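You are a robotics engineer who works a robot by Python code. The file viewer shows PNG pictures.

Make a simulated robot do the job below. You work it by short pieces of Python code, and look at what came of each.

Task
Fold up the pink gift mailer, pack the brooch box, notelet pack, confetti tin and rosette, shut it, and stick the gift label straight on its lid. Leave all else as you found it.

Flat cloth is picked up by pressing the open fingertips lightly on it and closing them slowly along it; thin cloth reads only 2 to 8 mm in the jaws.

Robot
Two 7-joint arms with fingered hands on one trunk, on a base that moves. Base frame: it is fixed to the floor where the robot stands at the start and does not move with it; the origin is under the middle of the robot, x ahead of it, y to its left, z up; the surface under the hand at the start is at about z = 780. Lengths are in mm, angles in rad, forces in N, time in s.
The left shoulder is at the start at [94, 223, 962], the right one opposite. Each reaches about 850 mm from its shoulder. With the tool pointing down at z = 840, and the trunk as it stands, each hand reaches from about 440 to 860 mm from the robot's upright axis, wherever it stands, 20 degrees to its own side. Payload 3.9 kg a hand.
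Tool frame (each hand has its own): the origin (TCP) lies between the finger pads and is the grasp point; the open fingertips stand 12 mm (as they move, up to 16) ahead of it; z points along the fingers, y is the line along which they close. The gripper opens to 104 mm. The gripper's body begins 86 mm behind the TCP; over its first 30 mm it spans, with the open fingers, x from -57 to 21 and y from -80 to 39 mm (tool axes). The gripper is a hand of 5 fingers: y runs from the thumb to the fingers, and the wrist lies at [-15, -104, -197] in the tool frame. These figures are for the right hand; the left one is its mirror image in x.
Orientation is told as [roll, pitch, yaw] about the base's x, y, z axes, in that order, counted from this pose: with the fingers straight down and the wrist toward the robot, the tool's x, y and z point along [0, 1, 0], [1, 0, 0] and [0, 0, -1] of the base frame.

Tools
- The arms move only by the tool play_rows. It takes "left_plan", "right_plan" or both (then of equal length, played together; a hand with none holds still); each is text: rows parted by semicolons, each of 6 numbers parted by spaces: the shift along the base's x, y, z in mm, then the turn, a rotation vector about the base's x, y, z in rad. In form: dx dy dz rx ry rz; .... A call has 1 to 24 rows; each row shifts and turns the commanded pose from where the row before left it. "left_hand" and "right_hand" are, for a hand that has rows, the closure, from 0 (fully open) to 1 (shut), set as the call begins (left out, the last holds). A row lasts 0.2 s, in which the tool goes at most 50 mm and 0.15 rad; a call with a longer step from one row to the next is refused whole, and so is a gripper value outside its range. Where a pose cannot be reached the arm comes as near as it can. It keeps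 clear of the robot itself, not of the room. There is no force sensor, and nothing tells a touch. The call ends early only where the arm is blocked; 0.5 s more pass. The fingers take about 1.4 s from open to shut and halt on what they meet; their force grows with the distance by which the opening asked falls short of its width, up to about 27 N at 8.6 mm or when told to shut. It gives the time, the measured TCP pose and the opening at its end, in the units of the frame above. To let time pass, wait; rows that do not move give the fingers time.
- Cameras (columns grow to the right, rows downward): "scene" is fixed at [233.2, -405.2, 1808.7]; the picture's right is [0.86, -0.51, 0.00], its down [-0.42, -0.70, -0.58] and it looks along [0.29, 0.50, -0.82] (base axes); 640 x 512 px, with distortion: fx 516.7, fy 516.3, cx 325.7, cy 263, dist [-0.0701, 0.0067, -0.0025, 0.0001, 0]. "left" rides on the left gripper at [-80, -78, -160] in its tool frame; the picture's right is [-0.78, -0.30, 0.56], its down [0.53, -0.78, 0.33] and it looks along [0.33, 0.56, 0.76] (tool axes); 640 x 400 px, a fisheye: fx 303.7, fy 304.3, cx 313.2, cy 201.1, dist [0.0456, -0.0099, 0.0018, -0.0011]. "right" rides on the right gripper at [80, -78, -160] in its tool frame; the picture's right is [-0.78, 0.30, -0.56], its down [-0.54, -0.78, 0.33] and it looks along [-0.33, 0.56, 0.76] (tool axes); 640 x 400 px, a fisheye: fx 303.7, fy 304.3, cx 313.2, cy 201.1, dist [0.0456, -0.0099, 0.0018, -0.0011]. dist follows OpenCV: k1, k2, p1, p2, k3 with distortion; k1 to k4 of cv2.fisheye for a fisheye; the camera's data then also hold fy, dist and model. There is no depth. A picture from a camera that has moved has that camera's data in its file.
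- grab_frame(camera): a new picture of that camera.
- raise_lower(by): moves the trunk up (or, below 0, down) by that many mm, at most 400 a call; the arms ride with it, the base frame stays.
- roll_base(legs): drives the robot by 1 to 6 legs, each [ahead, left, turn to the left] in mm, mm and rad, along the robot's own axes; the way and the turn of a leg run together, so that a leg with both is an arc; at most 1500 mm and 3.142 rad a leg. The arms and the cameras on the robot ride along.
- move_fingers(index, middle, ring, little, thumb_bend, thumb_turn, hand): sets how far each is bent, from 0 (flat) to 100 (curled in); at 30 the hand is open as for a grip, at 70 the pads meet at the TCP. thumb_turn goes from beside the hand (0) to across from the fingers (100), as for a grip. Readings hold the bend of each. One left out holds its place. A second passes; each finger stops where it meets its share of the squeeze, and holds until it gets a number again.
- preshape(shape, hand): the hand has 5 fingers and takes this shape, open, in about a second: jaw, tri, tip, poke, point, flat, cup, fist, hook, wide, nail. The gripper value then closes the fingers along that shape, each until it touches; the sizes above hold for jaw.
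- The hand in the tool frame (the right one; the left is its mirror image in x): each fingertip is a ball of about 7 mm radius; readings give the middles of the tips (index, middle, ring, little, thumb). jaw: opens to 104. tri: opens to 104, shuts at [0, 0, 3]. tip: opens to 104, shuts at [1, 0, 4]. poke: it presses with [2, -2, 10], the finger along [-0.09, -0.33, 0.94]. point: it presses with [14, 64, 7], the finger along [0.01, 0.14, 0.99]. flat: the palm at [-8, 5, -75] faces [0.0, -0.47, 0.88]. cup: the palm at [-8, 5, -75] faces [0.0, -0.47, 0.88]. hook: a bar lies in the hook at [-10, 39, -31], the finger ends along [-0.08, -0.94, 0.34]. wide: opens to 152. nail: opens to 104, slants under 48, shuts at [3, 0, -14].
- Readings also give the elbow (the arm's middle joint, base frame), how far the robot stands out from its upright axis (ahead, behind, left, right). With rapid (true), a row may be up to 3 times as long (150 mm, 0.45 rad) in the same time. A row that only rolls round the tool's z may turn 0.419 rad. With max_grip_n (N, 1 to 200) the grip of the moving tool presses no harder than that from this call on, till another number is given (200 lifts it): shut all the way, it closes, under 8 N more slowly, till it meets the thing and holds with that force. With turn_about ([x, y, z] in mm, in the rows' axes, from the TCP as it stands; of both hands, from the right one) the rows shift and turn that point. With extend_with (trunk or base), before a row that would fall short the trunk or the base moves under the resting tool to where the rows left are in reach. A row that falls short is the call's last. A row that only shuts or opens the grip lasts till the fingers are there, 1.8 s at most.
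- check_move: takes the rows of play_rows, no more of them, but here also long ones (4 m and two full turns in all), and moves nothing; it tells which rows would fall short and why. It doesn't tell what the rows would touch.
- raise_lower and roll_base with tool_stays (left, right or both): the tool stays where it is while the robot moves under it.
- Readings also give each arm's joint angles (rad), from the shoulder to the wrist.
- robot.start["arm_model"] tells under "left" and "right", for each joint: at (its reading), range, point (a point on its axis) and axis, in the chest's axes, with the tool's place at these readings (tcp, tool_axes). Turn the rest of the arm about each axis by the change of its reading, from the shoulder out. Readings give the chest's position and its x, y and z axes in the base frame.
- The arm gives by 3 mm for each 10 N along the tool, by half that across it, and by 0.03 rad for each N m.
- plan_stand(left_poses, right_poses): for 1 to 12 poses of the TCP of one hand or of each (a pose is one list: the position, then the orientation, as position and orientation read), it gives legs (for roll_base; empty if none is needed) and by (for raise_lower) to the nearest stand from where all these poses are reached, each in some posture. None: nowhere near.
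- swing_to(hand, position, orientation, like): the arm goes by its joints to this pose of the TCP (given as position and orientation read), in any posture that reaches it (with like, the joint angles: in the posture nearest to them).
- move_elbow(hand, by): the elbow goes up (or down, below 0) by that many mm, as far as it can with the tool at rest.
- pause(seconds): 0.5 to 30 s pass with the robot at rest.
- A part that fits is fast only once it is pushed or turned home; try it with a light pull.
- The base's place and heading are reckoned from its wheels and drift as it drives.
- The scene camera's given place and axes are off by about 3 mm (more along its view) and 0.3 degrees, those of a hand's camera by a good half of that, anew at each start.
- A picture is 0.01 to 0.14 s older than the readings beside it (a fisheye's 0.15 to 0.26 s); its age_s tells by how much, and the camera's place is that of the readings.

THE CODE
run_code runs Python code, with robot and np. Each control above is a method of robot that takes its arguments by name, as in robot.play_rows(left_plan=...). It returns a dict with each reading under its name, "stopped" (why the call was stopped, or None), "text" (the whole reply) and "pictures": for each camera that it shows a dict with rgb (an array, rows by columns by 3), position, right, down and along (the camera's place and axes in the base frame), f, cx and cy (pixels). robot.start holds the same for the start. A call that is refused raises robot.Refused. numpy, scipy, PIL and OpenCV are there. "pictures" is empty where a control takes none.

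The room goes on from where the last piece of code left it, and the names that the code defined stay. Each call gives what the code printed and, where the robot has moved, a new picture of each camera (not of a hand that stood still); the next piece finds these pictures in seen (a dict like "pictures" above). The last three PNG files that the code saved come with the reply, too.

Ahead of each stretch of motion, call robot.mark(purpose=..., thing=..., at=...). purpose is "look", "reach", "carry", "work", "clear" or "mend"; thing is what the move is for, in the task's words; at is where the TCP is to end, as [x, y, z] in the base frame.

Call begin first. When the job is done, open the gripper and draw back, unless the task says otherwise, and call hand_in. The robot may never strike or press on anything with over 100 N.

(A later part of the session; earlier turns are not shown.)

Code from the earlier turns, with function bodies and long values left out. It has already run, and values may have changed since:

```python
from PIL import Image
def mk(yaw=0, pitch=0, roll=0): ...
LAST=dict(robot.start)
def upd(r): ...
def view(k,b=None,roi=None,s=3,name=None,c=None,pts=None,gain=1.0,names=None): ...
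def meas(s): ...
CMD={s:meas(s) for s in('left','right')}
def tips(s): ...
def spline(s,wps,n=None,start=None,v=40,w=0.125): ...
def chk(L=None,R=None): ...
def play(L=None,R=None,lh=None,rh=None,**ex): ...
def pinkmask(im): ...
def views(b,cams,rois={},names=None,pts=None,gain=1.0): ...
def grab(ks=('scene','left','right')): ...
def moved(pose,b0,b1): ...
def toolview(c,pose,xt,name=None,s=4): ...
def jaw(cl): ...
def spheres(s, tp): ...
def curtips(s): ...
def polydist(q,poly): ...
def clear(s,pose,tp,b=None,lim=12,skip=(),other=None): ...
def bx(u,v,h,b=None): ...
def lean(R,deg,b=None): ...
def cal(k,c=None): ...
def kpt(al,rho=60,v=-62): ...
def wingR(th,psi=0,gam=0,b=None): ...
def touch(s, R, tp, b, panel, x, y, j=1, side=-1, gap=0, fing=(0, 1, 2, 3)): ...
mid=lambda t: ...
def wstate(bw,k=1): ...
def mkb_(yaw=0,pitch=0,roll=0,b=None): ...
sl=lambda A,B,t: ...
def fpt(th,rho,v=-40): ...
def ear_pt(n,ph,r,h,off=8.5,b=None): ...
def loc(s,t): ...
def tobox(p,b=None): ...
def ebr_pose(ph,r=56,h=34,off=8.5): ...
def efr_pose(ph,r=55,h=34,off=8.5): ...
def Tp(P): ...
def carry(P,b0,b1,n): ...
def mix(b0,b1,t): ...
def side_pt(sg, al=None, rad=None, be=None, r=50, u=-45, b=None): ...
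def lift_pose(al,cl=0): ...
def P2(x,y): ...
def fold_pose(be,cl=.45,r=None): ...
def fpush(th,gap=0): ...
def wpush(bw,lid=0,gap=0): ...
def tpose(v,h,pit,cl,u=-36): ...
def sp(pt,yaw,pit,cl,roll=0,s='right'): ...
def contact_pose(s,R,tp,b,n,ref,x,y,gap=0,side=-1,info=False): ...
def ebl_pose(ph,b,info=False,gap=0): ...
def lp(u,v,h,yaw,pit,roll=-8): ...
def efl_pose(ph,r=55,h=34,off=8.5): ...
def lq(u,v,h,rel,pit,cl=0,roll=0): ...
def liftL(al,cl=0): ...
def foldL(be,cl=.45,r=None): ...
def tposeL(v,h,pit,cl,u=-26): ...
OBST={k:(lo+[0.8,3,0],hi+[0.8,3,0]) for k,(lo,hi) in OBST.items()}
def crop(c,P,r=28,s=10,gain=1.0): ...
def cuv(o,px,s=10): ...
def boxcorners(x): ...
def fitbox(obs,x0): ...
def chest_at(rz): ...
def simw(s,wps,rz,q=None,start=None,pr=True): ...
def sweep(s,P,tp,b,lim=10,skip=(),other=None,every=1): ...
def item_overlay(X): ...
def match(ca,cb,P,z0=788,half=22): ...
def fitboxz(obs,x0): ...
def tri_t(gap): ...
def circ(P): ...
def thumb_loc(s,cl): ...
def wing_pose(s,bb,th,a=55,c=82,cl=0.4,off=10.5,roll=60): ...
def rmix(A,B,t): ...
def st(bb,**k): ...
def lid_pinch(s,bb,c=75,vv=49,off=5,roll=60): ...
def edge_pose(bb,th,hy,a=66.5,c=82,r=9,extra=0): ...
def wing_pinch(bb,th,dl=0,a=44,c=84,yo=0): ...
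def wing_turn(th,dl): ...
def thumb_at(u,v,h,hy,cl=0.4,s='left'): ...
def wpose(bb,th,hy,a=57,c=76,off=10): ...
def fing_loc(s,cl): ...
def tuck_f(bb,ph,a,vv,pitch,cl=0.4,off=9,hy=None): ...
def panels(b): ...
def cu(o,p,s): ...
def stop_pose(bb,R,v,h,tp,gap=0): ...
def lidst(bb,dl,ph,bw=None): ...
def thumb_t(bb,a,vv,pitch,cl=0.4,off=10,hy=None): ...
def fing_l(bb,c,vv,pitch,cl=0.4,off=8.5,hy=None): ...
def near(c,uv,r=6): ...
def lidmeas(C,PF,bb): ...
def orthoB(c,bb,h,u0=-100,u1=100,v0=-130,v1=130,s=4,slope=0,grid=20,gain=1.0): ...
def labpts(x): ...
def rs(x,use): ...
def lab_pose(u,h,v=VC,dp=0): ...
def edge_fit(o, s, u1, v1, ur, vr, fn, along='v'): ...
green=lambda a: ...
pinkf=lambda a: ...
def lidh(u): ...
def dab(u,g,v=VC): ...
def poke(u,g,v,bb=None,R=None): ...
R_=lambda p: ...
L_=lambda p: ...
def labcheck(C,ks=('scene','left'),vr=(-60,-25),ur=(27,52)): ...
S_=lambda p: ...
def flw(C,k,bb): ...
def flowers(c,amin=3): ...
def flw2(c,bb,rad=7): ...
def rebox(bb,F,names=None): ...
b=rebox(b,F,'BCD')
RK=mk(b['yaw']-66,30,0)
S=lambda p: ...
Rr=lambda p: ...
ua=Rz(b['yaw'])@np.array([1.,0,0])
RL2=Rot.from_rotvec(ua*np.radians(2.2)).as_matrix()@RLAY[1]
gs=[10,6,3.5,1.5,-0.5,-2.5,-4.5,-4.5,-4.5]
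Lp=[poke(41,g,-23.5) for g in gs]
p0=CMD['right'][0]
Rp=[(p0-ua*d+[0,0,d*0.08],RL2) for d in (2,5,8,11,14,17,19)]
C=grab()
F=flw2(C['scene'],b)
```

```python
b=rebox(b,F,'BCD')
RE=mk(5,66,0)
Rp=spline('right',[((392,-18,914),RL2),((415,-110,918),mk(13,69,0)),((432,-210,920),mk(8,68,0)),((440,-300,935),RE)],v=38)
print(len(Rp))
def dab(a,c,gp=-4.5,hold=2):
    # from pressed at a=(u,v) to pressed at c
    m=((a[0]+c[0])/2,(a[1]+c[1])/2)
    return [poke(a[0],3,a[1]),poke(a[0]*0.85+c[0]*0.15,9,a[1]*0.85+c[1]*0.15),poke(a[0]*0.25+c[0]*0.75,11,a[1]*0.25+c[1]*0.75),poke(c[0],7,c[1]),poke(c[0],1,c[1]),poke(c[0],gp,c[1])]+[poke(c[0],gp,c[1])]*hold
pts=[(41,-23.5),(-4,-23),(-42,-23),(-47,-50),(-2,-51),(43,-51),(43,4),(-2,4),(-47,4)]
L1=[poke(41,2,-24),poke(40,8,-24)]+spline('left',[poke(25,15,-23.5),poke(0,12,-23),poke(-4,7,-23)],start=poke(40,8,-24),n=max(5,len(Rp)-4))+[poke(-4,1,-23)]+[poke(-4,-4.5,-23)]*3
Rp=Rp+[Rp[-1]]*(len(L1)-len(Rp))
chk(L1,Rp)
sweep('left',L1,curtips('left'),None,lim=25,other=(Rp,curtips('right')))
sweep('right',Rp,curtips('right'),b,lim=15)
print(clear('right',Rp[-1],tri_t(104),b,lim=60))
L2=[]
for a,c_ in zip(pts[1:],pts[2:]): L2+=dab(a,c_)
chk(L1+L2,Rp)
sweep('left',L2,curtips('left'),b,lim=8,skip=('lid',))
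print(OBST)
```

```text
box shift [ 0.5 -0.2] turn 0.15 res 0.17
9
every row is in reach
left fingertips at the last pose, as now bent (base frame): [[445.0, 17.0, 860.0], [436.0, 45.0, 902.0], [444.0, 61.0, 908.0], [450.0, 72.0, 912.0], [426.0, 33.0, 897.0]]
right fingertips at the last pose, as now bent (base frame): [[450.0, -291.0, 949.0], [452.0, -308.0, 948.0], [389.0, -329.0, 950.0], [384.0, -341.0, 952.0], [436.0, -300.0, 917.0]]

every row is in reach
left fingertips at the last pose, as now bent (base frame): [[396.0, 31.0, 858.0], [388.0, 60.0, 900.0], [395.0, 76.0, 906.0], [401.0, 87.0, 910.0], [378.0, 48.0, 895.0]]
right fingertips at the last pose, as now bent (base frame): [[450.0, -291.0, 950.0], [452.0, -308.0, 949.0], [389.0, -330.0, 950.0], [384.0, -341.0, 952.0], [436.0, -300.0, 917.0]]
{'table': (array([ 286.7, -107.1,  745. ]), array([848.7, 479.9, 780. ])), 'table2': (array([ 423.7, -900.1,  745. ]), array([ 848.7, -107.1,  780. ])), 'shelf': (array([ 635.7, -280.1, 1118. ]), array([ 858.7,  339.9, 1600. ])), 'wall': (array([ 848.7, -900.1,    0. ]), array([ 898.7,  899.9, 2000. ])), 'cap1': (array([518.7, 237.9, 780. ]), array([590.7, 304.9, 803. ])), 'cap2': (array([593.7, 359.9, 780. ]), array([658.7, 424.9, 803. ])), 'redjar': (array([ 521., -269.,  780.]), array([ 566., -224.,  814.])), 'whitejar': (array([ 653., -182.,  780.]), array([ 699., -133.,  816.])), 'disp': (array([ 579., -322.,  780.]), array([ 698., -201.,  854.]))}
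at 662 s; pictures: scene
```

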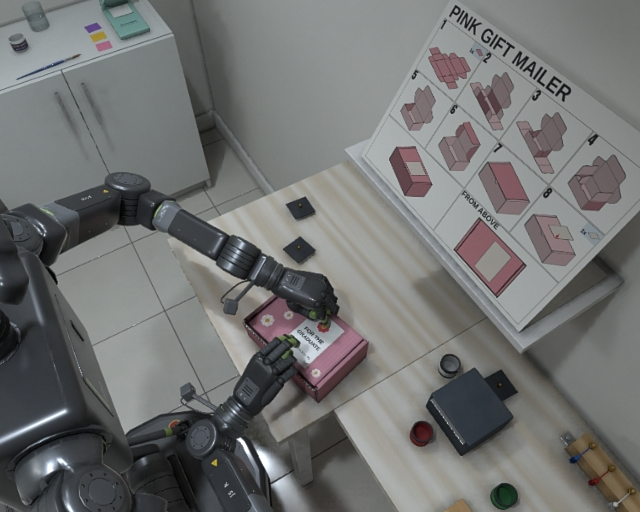

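```python
robot.mark(purpose='work',thing='gift label',at=list(map(float,L1[-1][0])))
play(L1,Rp)
C=grab()
print(tobox(tips('left')[0],b).round(1),lidh(-4)+7.5)
labcheck(C,('scene',),ur=(-50,50))
F=flw2(C['scene'],b); rebox(b,F,'CD')
view('left',None,(260,130,560,360),4,'a.png',c=C['left'],gain=1.2)
Image.fromarray(orthoB(C['scene'],b,76.3,slope=0.04,gain=1.3)).save('c.png')
```

```text
left at [444.8  17.2 866.3] err [-1.9 -3.8  2.8] [-0.   0.3  0.3] gap 0.0 q [0.813, 0.653, -1.194, 2.033, 0.4, -0.609, 0.595]
right at [ 440.8 -299.5  934. ] err [ 0.8  0.5 -1. ] [ 0.3 -0.4 -0.1] gap 20.2 q [0.864, 1.464, -1.696, 2.126, -1.34, -1.18, 2.478]
[ -5.7 -27.5  81.3] 83.548
scene far (54.6, -0.56) right (-61.6, -0.34) lid back (69.6, -0.37)
box shift [ 0.2 -0.4] turn -0.21 res 0.13
at 665 s; pictures: scene, right, left, a.png, c.png
```

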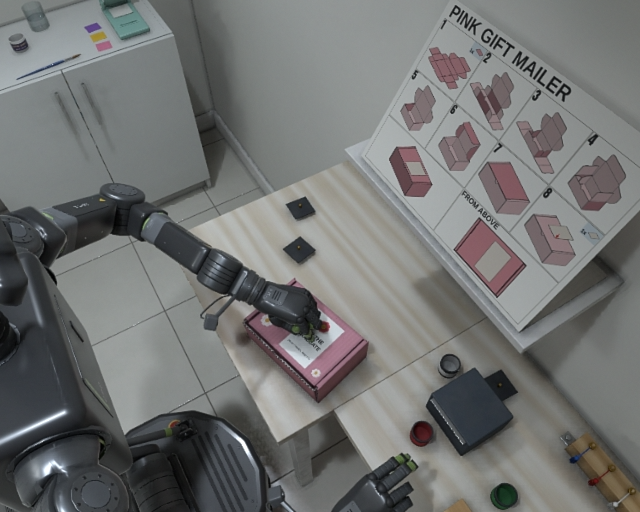

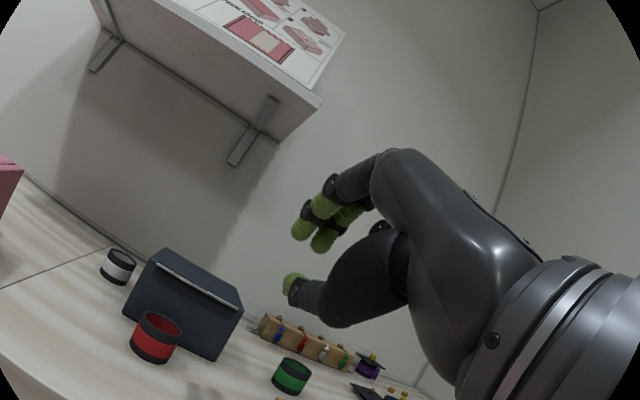

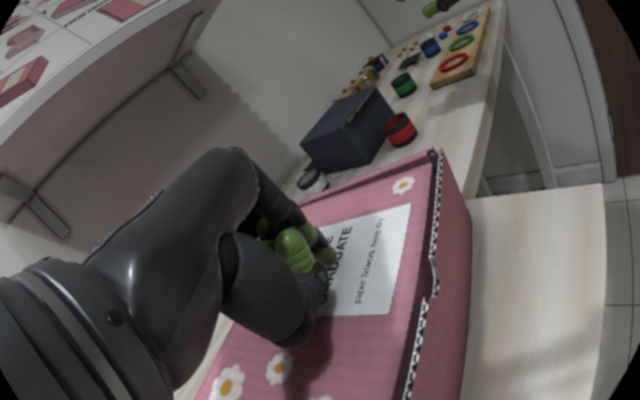

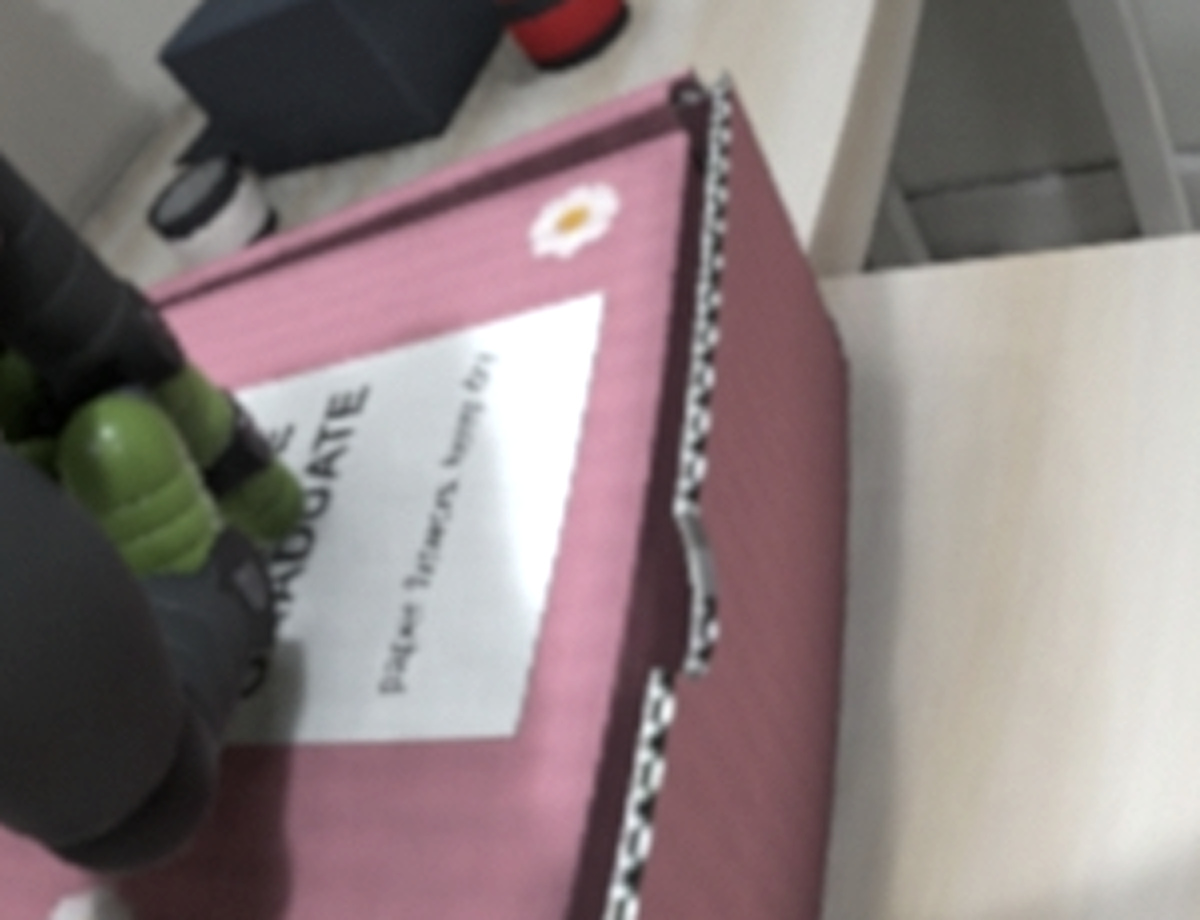

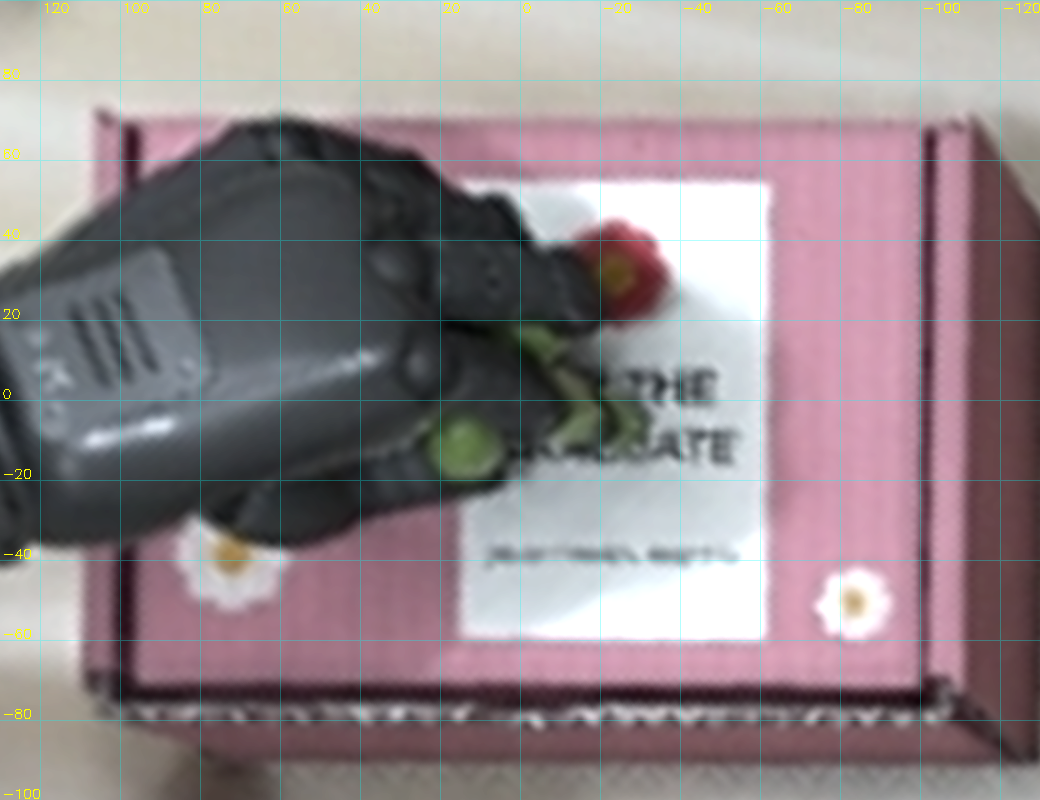

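```python
pts=[(-4,-23),(-42,-21),(-46,-48),(-2,-49),(43,-49),(43,4),(-2,5),(-46,5)]
L2=[]
for a,c_ in zip(pts[0:3],pts[1:4]): L2+=dab(a,c_,gp=-5)
robot.mark(purpose='work',thing='gift label',at=list(map(float,L2[-1][0])))
play(L2,[CMD['right']]*len(L2),rh=0.0)
C=grab()
print(tobox(tips('left')[0],b).round(1),lidh(-2)+7.5)
F=flw2(C['scene'],b); print(F)
view('left',None,(260,130,560,360),4,'a.png',c=C['left'],gain=1.2)
Image.fromarray(orthoB(C['scene'],b,76.3,slope=0.04,gain=1.3)).save('c.png')
```

```text
left at [453.   -6.9 866.4] err [-2.4 -3.3  3.3] [-0.   0.1  0.4] gap 0.0 q [0.827, 0.569, -1.196, 1.976, 0.384, -0.641, 0.59]
right at [ 440.9 -299.4  934.1] err [ 0.9  0.6 -0.9] [ 0.3 -0.4 -0.1] gap 97.0 q [0.862, 1.463, -1.698, 2.126, -1.34, -1.18, 2.48]
[ -5.2 -51.3  82.1] 83.62400000000001
{'C': array([-38.425,  72.146]), 'D': array([-50.477, -83.579])}
at 672 s; pictures: scene, right, left, a.png, c.png
```

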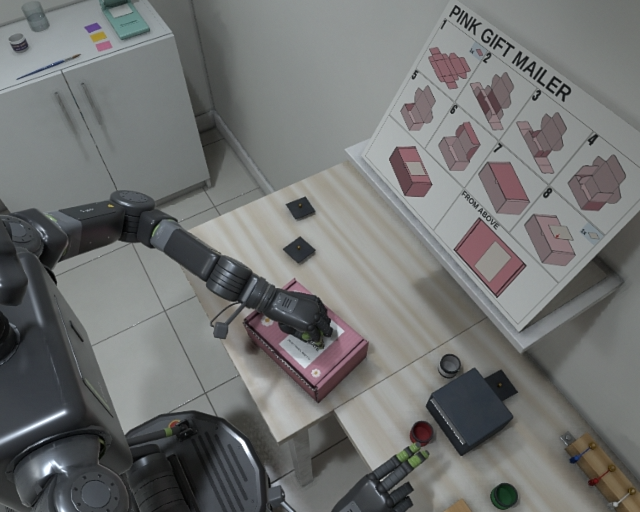

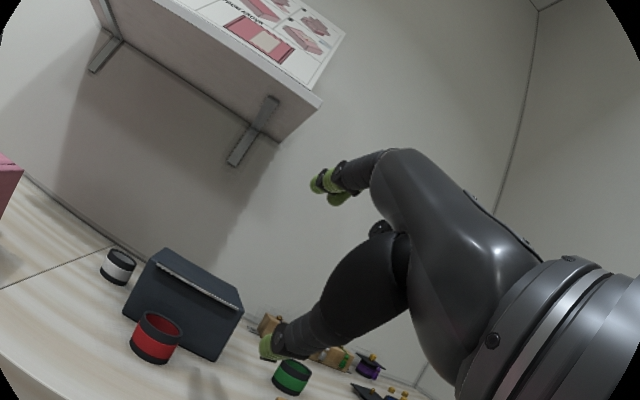

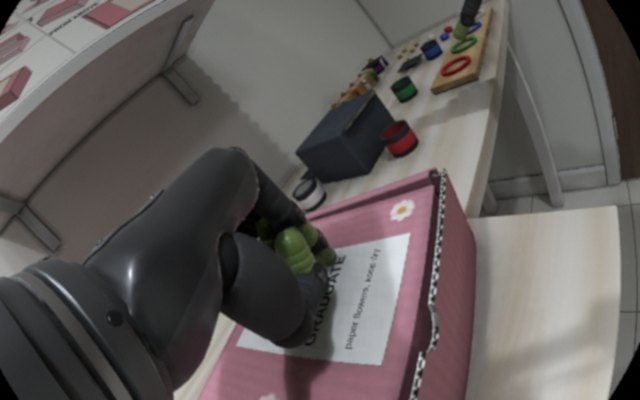

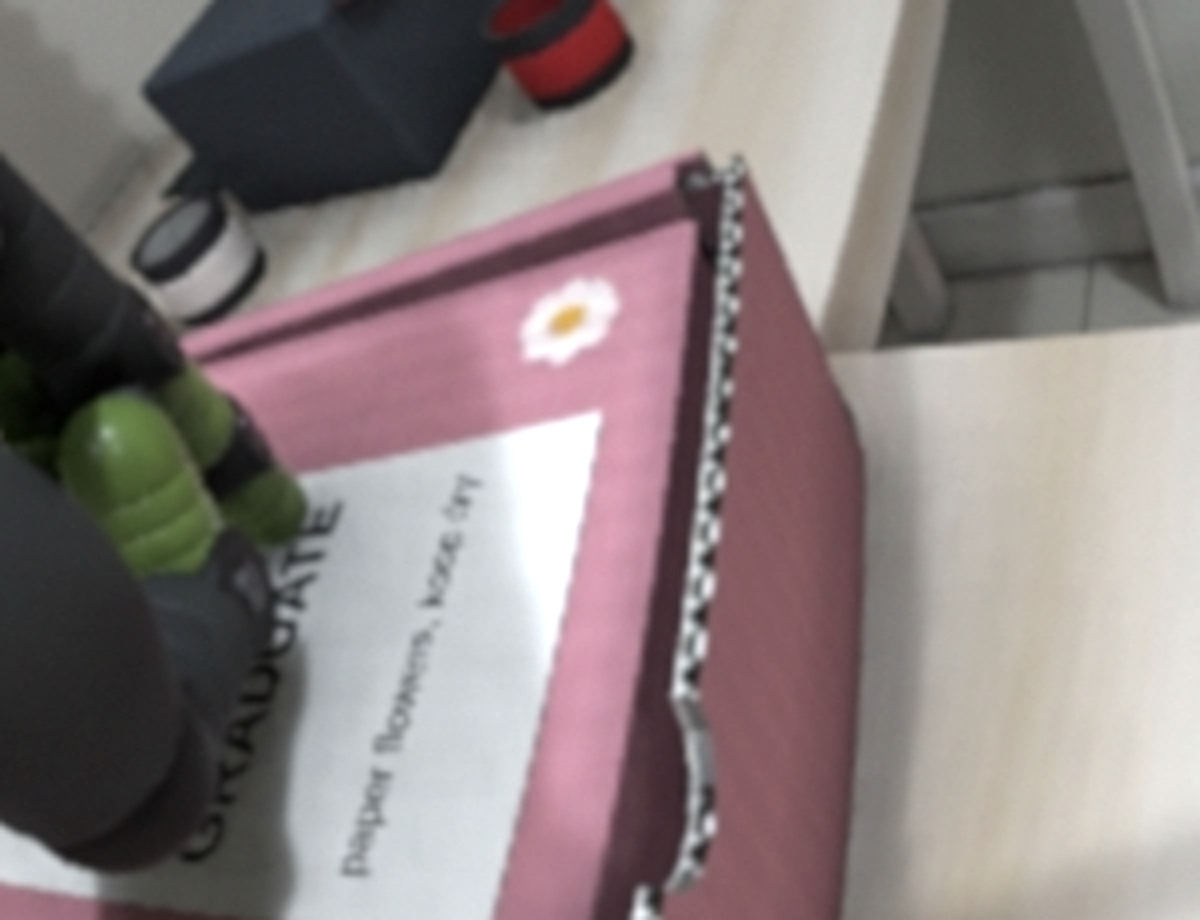

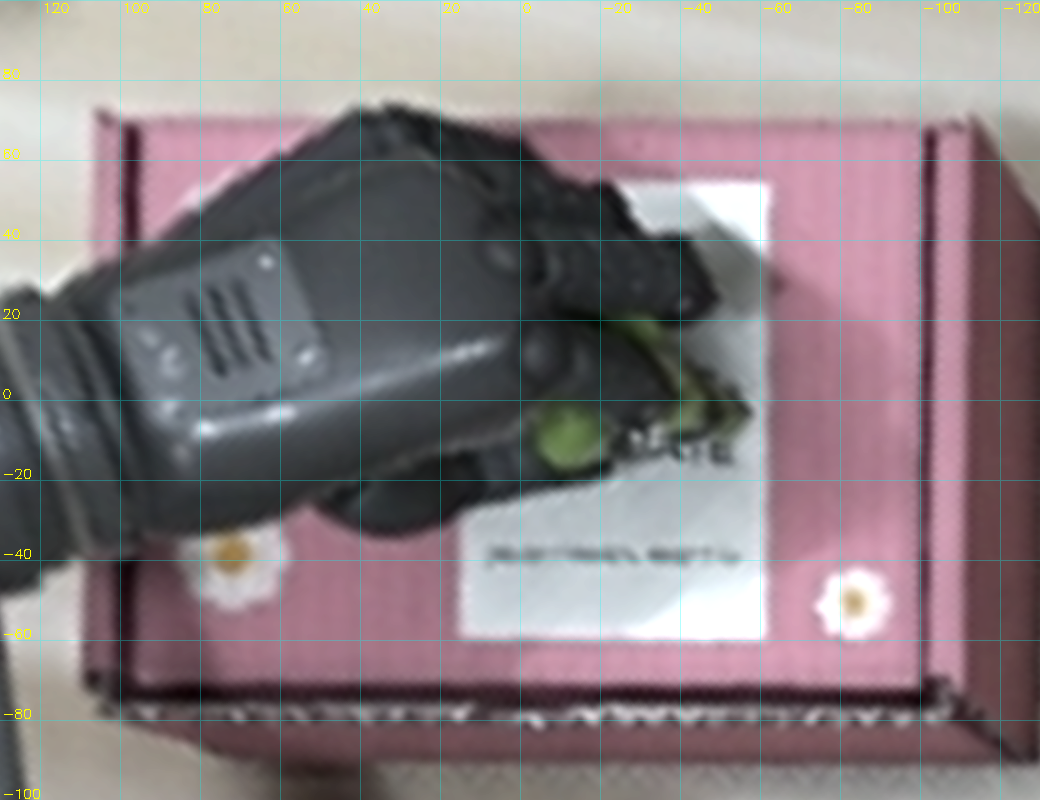

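```python
pts=[(-2,-49),(44,-49),(44,4),(0,5),(-44,5)]
L3=[]
for a,c_ in zip(pts[0:3],pts[1:4]): L3+=dab(a,c_,gp=-5)
L4=dab(pts[3],pts[4],gp=-5)
L5=[poke(-44,2,5),poke(-44,14,5)]
L5+=spline('left',[(L5[-1][0]+[8,25,45],RK),((440,150,950),RK),((475,245,965),RK)],start=L5[-1],v=38)
chk(L3+L4+L5)
sweep('left',L3+L4+L5,curtips('left'),b,lim=6,skip=('lid',))
print(len(L4+L5), clear('left',L5[-1],jaw(0),b,lim=90))
robot.mark(purpose='work',thing='gift label',at=list(map(float,L4[-1][0])))
play(L3)
play(L4)
C=grab()
print(tobox(tips('left')[0],b).round(1),lidh(-44)+7.5)
F=flw2(C['scene'],b); print(F)
view('left',None,(260,130,560,360),4,'a.png',c=C['left'],gain=1.2)
Image.fromarray(orthoB(C['scene'],b,76.3,slope=0.04,gain=1.3)).save('c.png')
```

```text
every row is in reach
left fingertips at the last pose, as now bent (base frame): [[475.0, 239.0, 962.0], [464.0, 269.0, 1004.0], [472.0, 285.0, 1010.0], [478.0, 296.0, 1014.0], [455.0, 257.0, 999.0]]
17 
left at [441.4  45.9 866.4] err [-1.9 -3.2  3.2] [-0.   0.1  0.4] gap 0.0 q [0.803, 0.744, -1.183, 2.066, 0.442, -0.56, 0.571]
right at [ 440.8 -299.3  934.2] err [ 0.8  0.7 -0.8] [ 0.3 -0.4 -0.1] gap 97.0 q [0.864, 1.464, -1.696, 2.126, -1.34, -1.18, 2.48]
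left at [399.2  35.5 864.5] err [-1.6 -2.1  3. ] [-0.2 -0.   0.2] gap 0.0 q [0.689, 0.733, -1.148, 2.189, 0.307, -0.651, 0.623]
right at [ 440.3 -299.2  934.4] err [ 0.3  0.8 -0.6] [ 0.3 -0.6 -0.1] gap 97.0 q [0.864, 1.464, -1.696, 2.126, -1.34, -1.18, 2.48]
[-46.1   3.7  80.2] 82.028
{'A': array([39.469, 69.335]), 'D': array([-50.511, -83.53 ])}
at 682 s; pictures: scene, left, a.png, c.png
```

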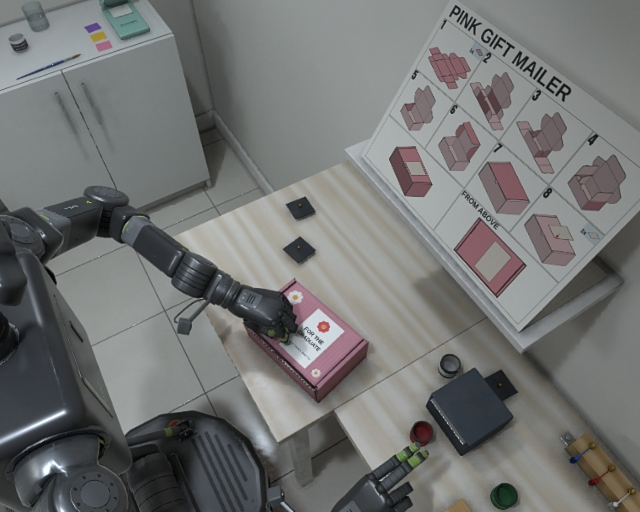

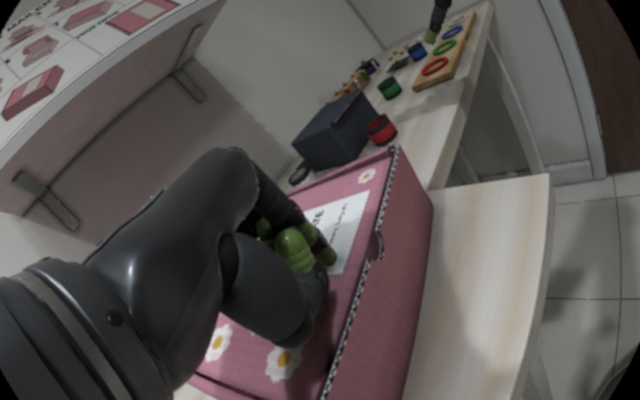

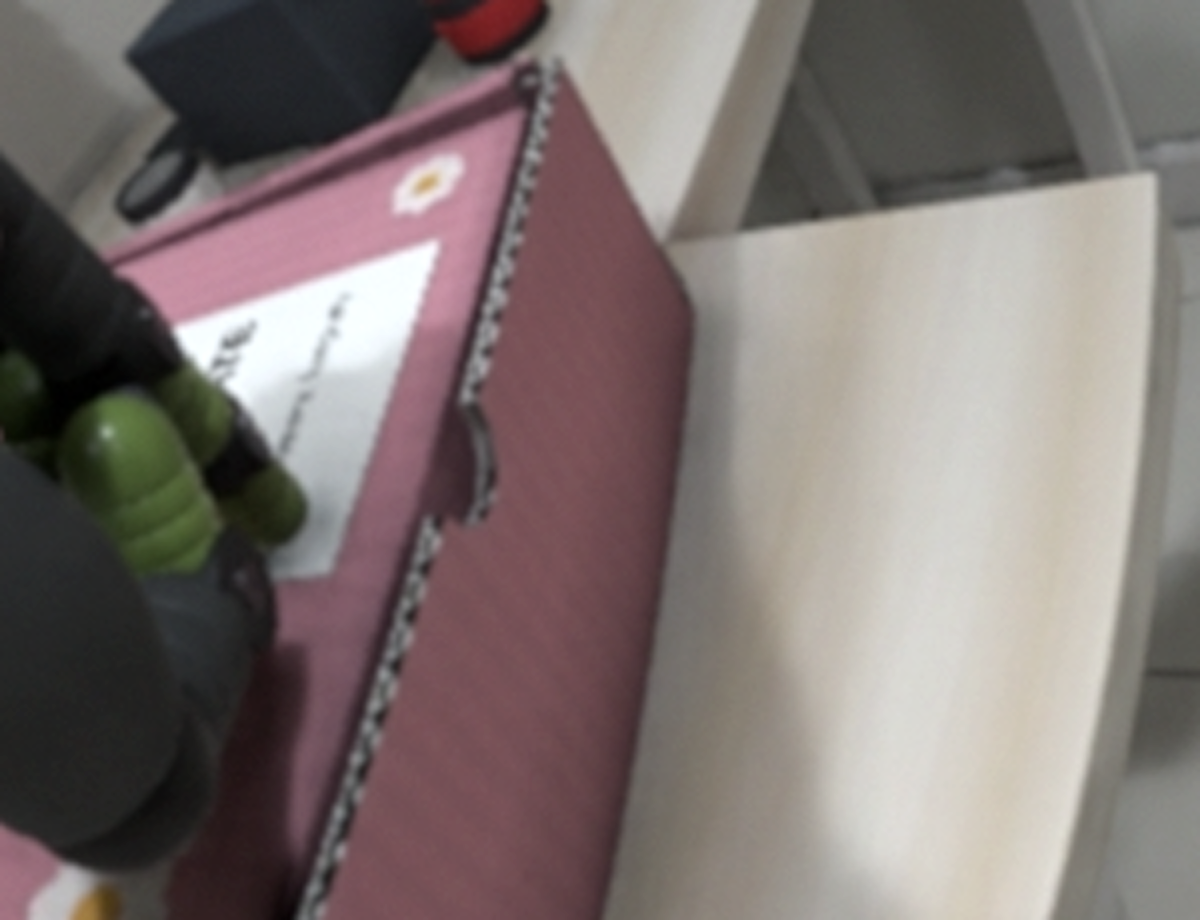

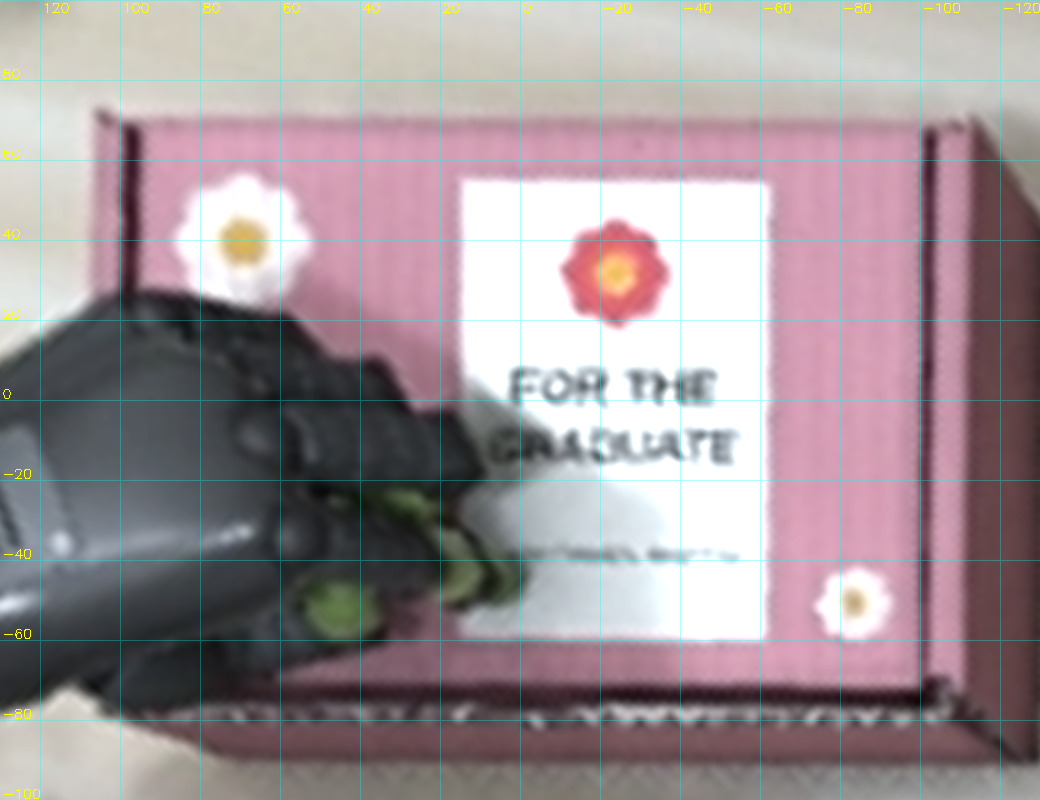

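```python
robot.mark(purpose='clear',thing='gift label',at=list(map(float,L5[-1][0])))
play(L5)
r=upd(robot.preshape(shape='jaw',hand='left')); print(r['stopped'],LAST['left_finger_gap'],LAST['right_finger_gap'])
C=grab()
F=flw2(C['scene'],b); b=rebox(b,F)
o=orthoB(C['scene'],b,76.3,slope=0.04,grid=0)
print('far',edge_fit(o,4,100,130,(48,62),(-58,11),green),'near',edge_fit(o,4,100,130,(-66,-52),(-58,11),green),'right',edge_fit(o,4,100,130,(-55,50),(-70,-56),green,along='u'),'left',edge_fit(o,4,100,130,(-55,50),(10,22),green,along='u'),'lid back',edge_fit(o,4,100,130,(63,76),(-92,92),pinkf))
Image.fromarray(orthoB(C['scene'],b,76.3,slope=0.04,gain=1.2,grid=0)).save('a.png')
s0=robot.start['pictures']['scene']['rgb']
Image.fromarray(np.hstack([s0,C['scene']['rgb']])).resize((1920,768),Image.BICUBIC).save('b.png')
view('scene',None,(340,0,640,310),4,'c.png',c=C['scene'],gain=1.3)
```

```text
left at [471.5 240.5 963.5] err [-3.5 -4.5 -1.5] [0.1 0.4 0.2] gap 0.0 q [1.133, 1.29, -1.232, 2.016, 1.848, -0.382, -0.497]
right at [ 441.8 -297.9  935. ] err [1.8 2.1 0. ] [ 0.3 -0.4 -0.1] gap 97.0 q [0.864, 1.464, -1.696, 2.128, -1.34, -1.178, 2.478]
None 96.2 97.0
box shift [ 0.  -0.1] turn 0.05 res 0.18
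far (54.6, -0.35) near (-59.7, -0.33) right (-61.6, -0.44) left (14.8, -0.41) lid back (70.1, -0.35)
at 689 s; pictures: scene, left, a.png, b.png, c.png
```

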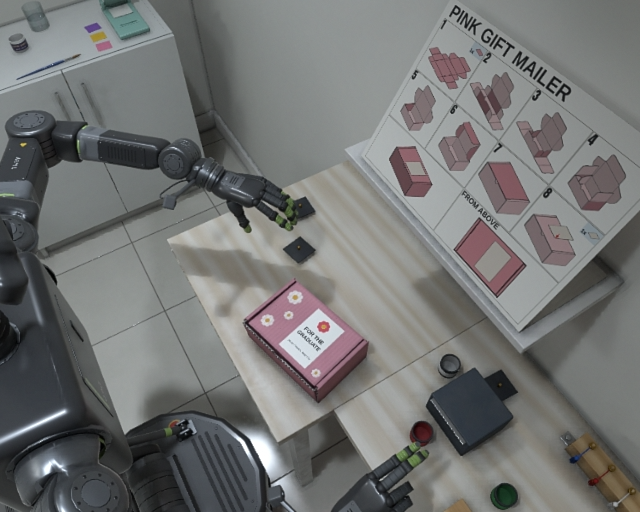

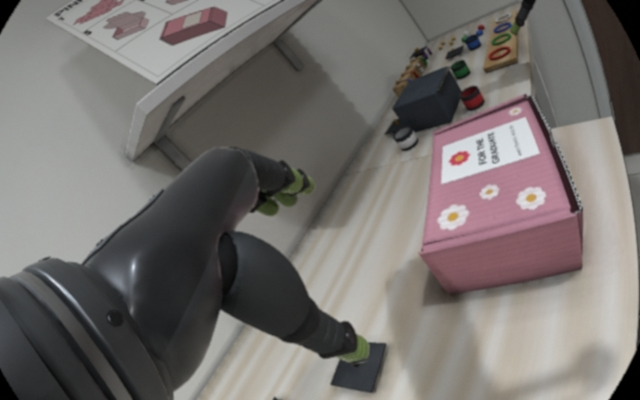

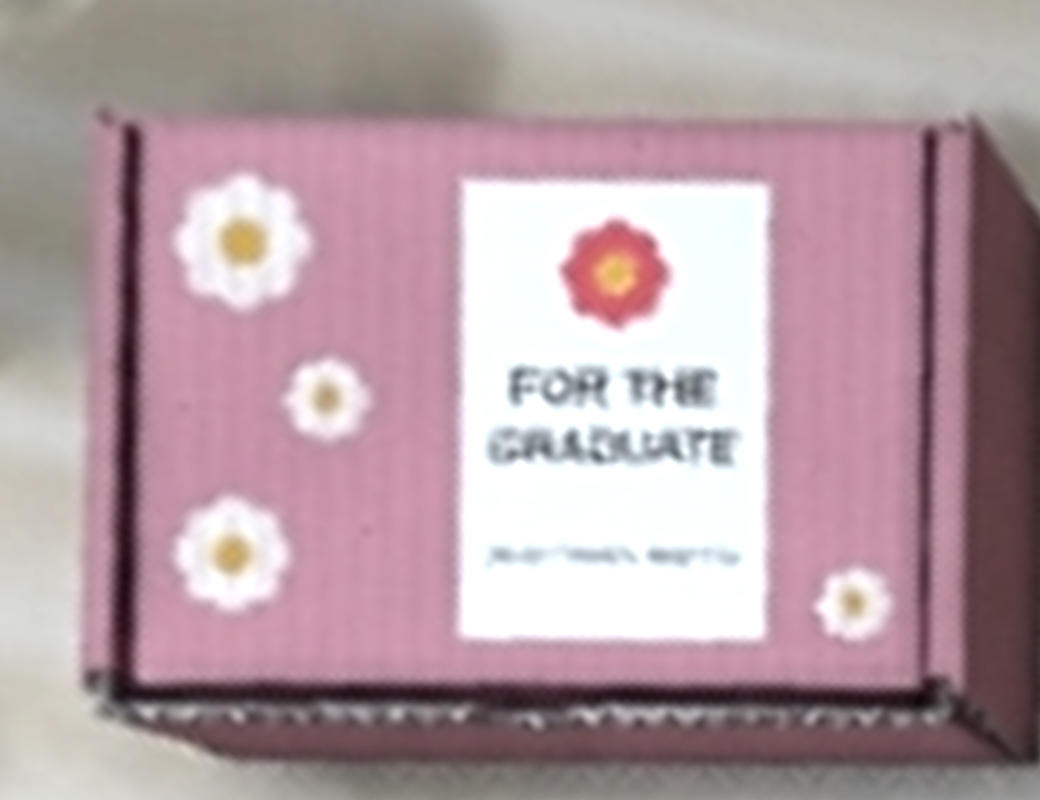

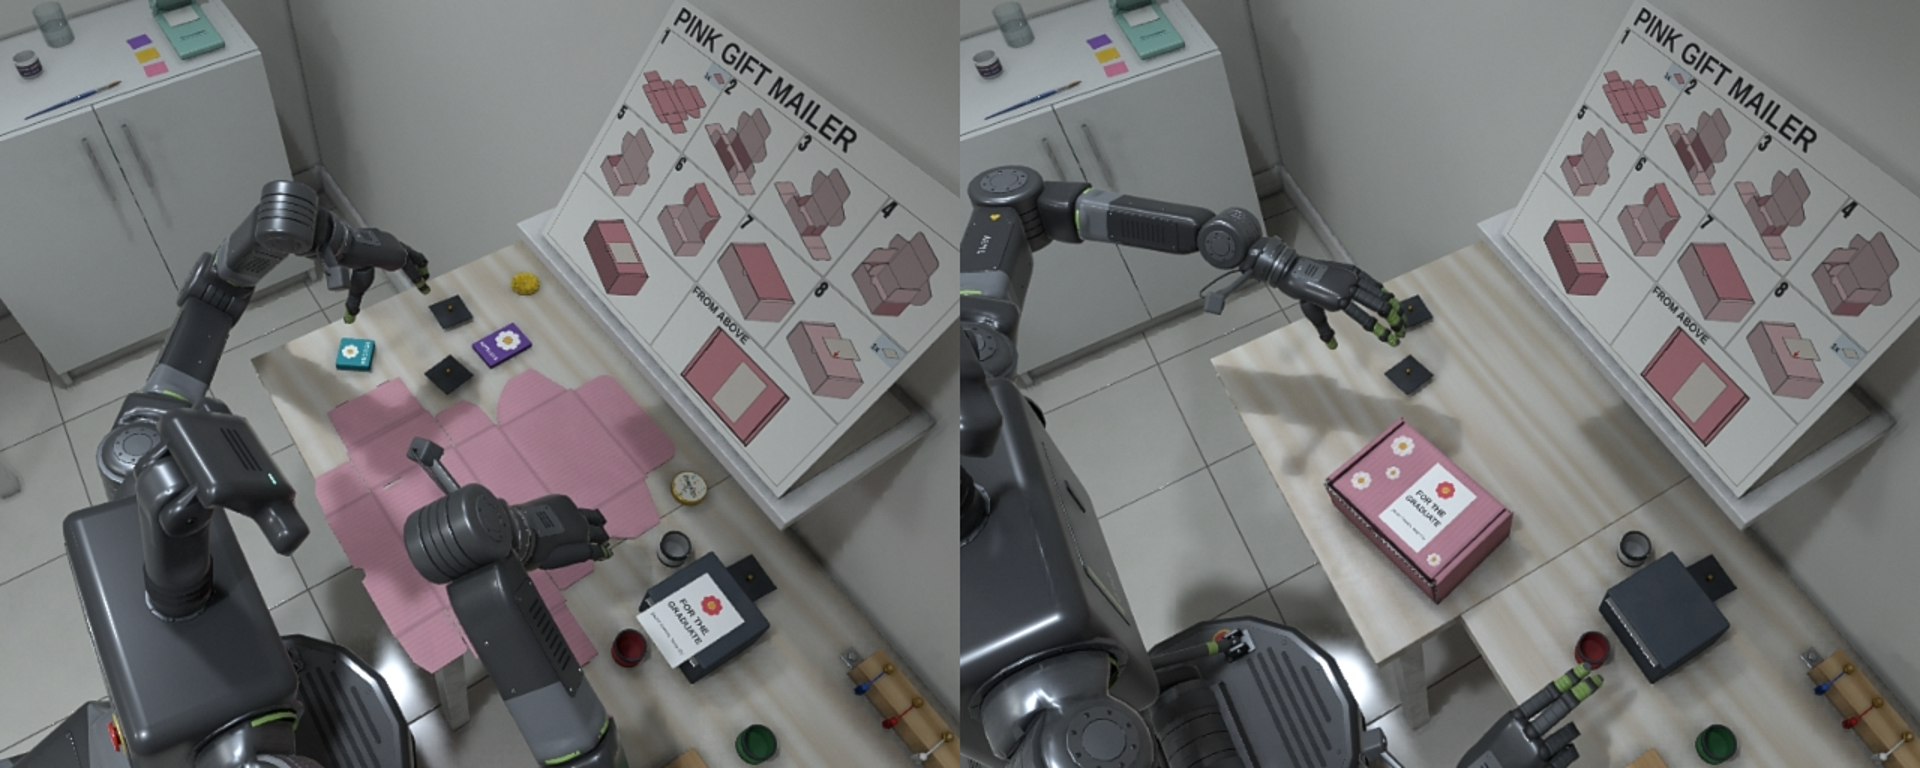

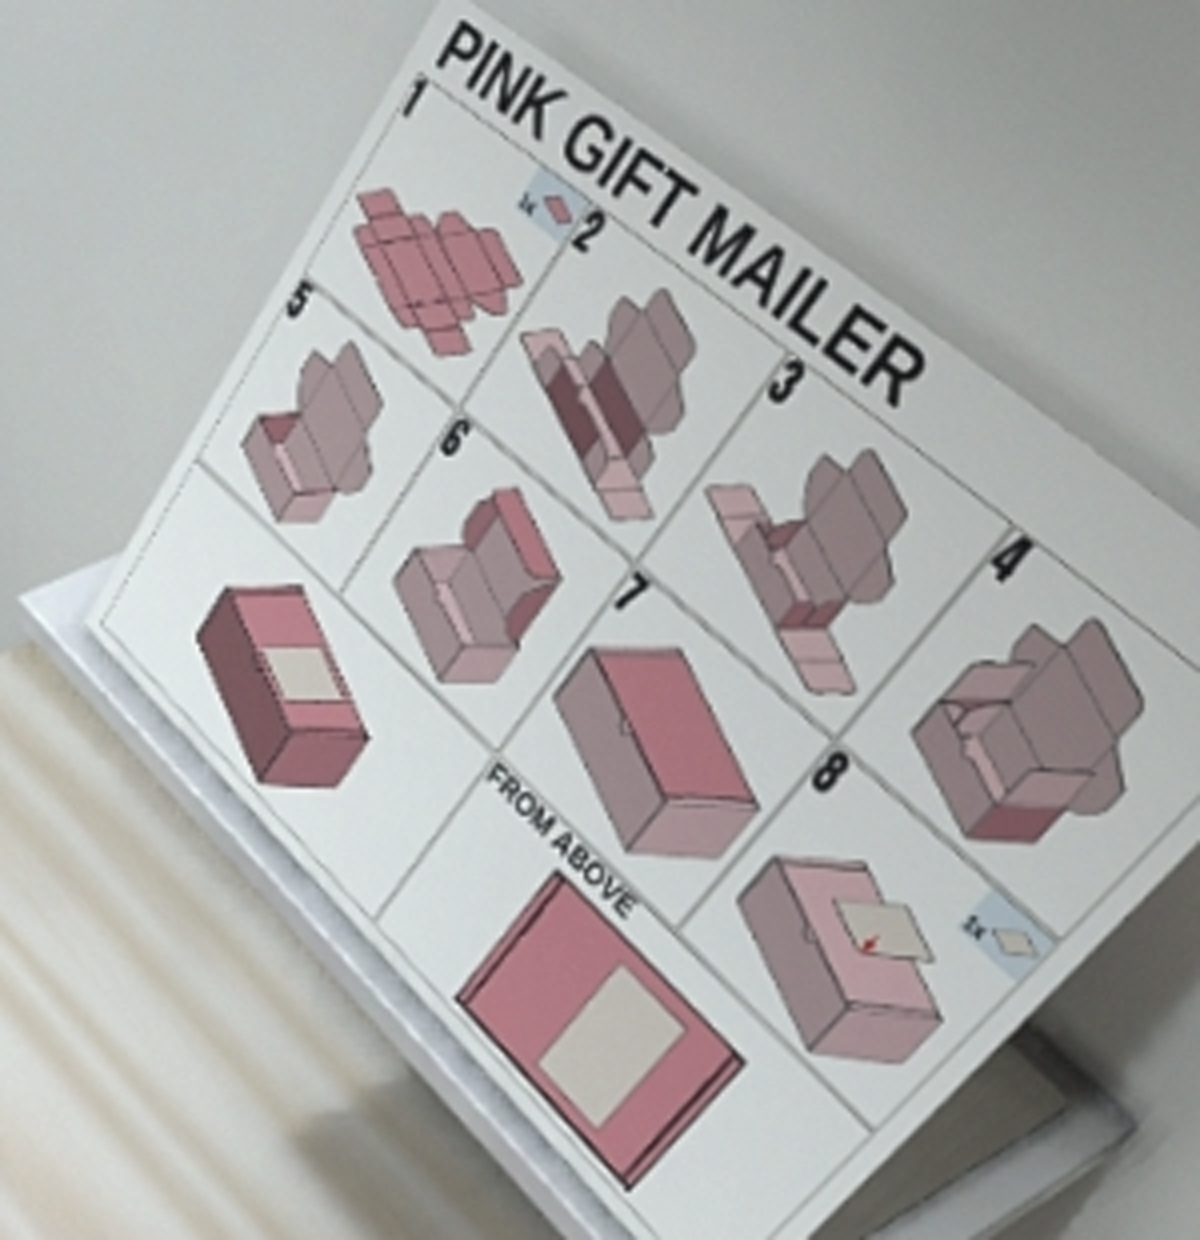

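```python
C0=C
r=upd(robot.pause(seconds=5))
C=grab()
F=flw2(C['scene'],b); rebox(b,F)
o=orthoB(C['scene'],b,76.3,slope=0.04,grid=0)
print('far',edge_fit(o,4,100,130,(48,62),(-58,11),green),'near',edge_fit(o,4,100,130,(-66,-52),(-58,11),green),'right',edge_fit(o,4,100,130,(-55,50),(-70,-56),green,along='u'),'left',edge_fit(o,4,100,130,(-55,50),(10,22),green,along='u'))
view('left',None,(400,80,610,310),5,'a.png',c=C['left'],gain=1.3)
view('scene',None,(110,390,290,512),7,'b.png',c=C['scene'],gain=1.6)
view('scene',None,(230,265,385,415),7,'c.png',c=C['scene'],gain=1.5)
```

```text
box shift [-0.1 -0.1] turn -0.05 res 0.13
far (54.6, -0.36) near (-59.7, -0.34) right (-61.6, -0.44) left (14.8, -0.39)
at 697 s; pictures: scene, a.png, b.png, c.png
```

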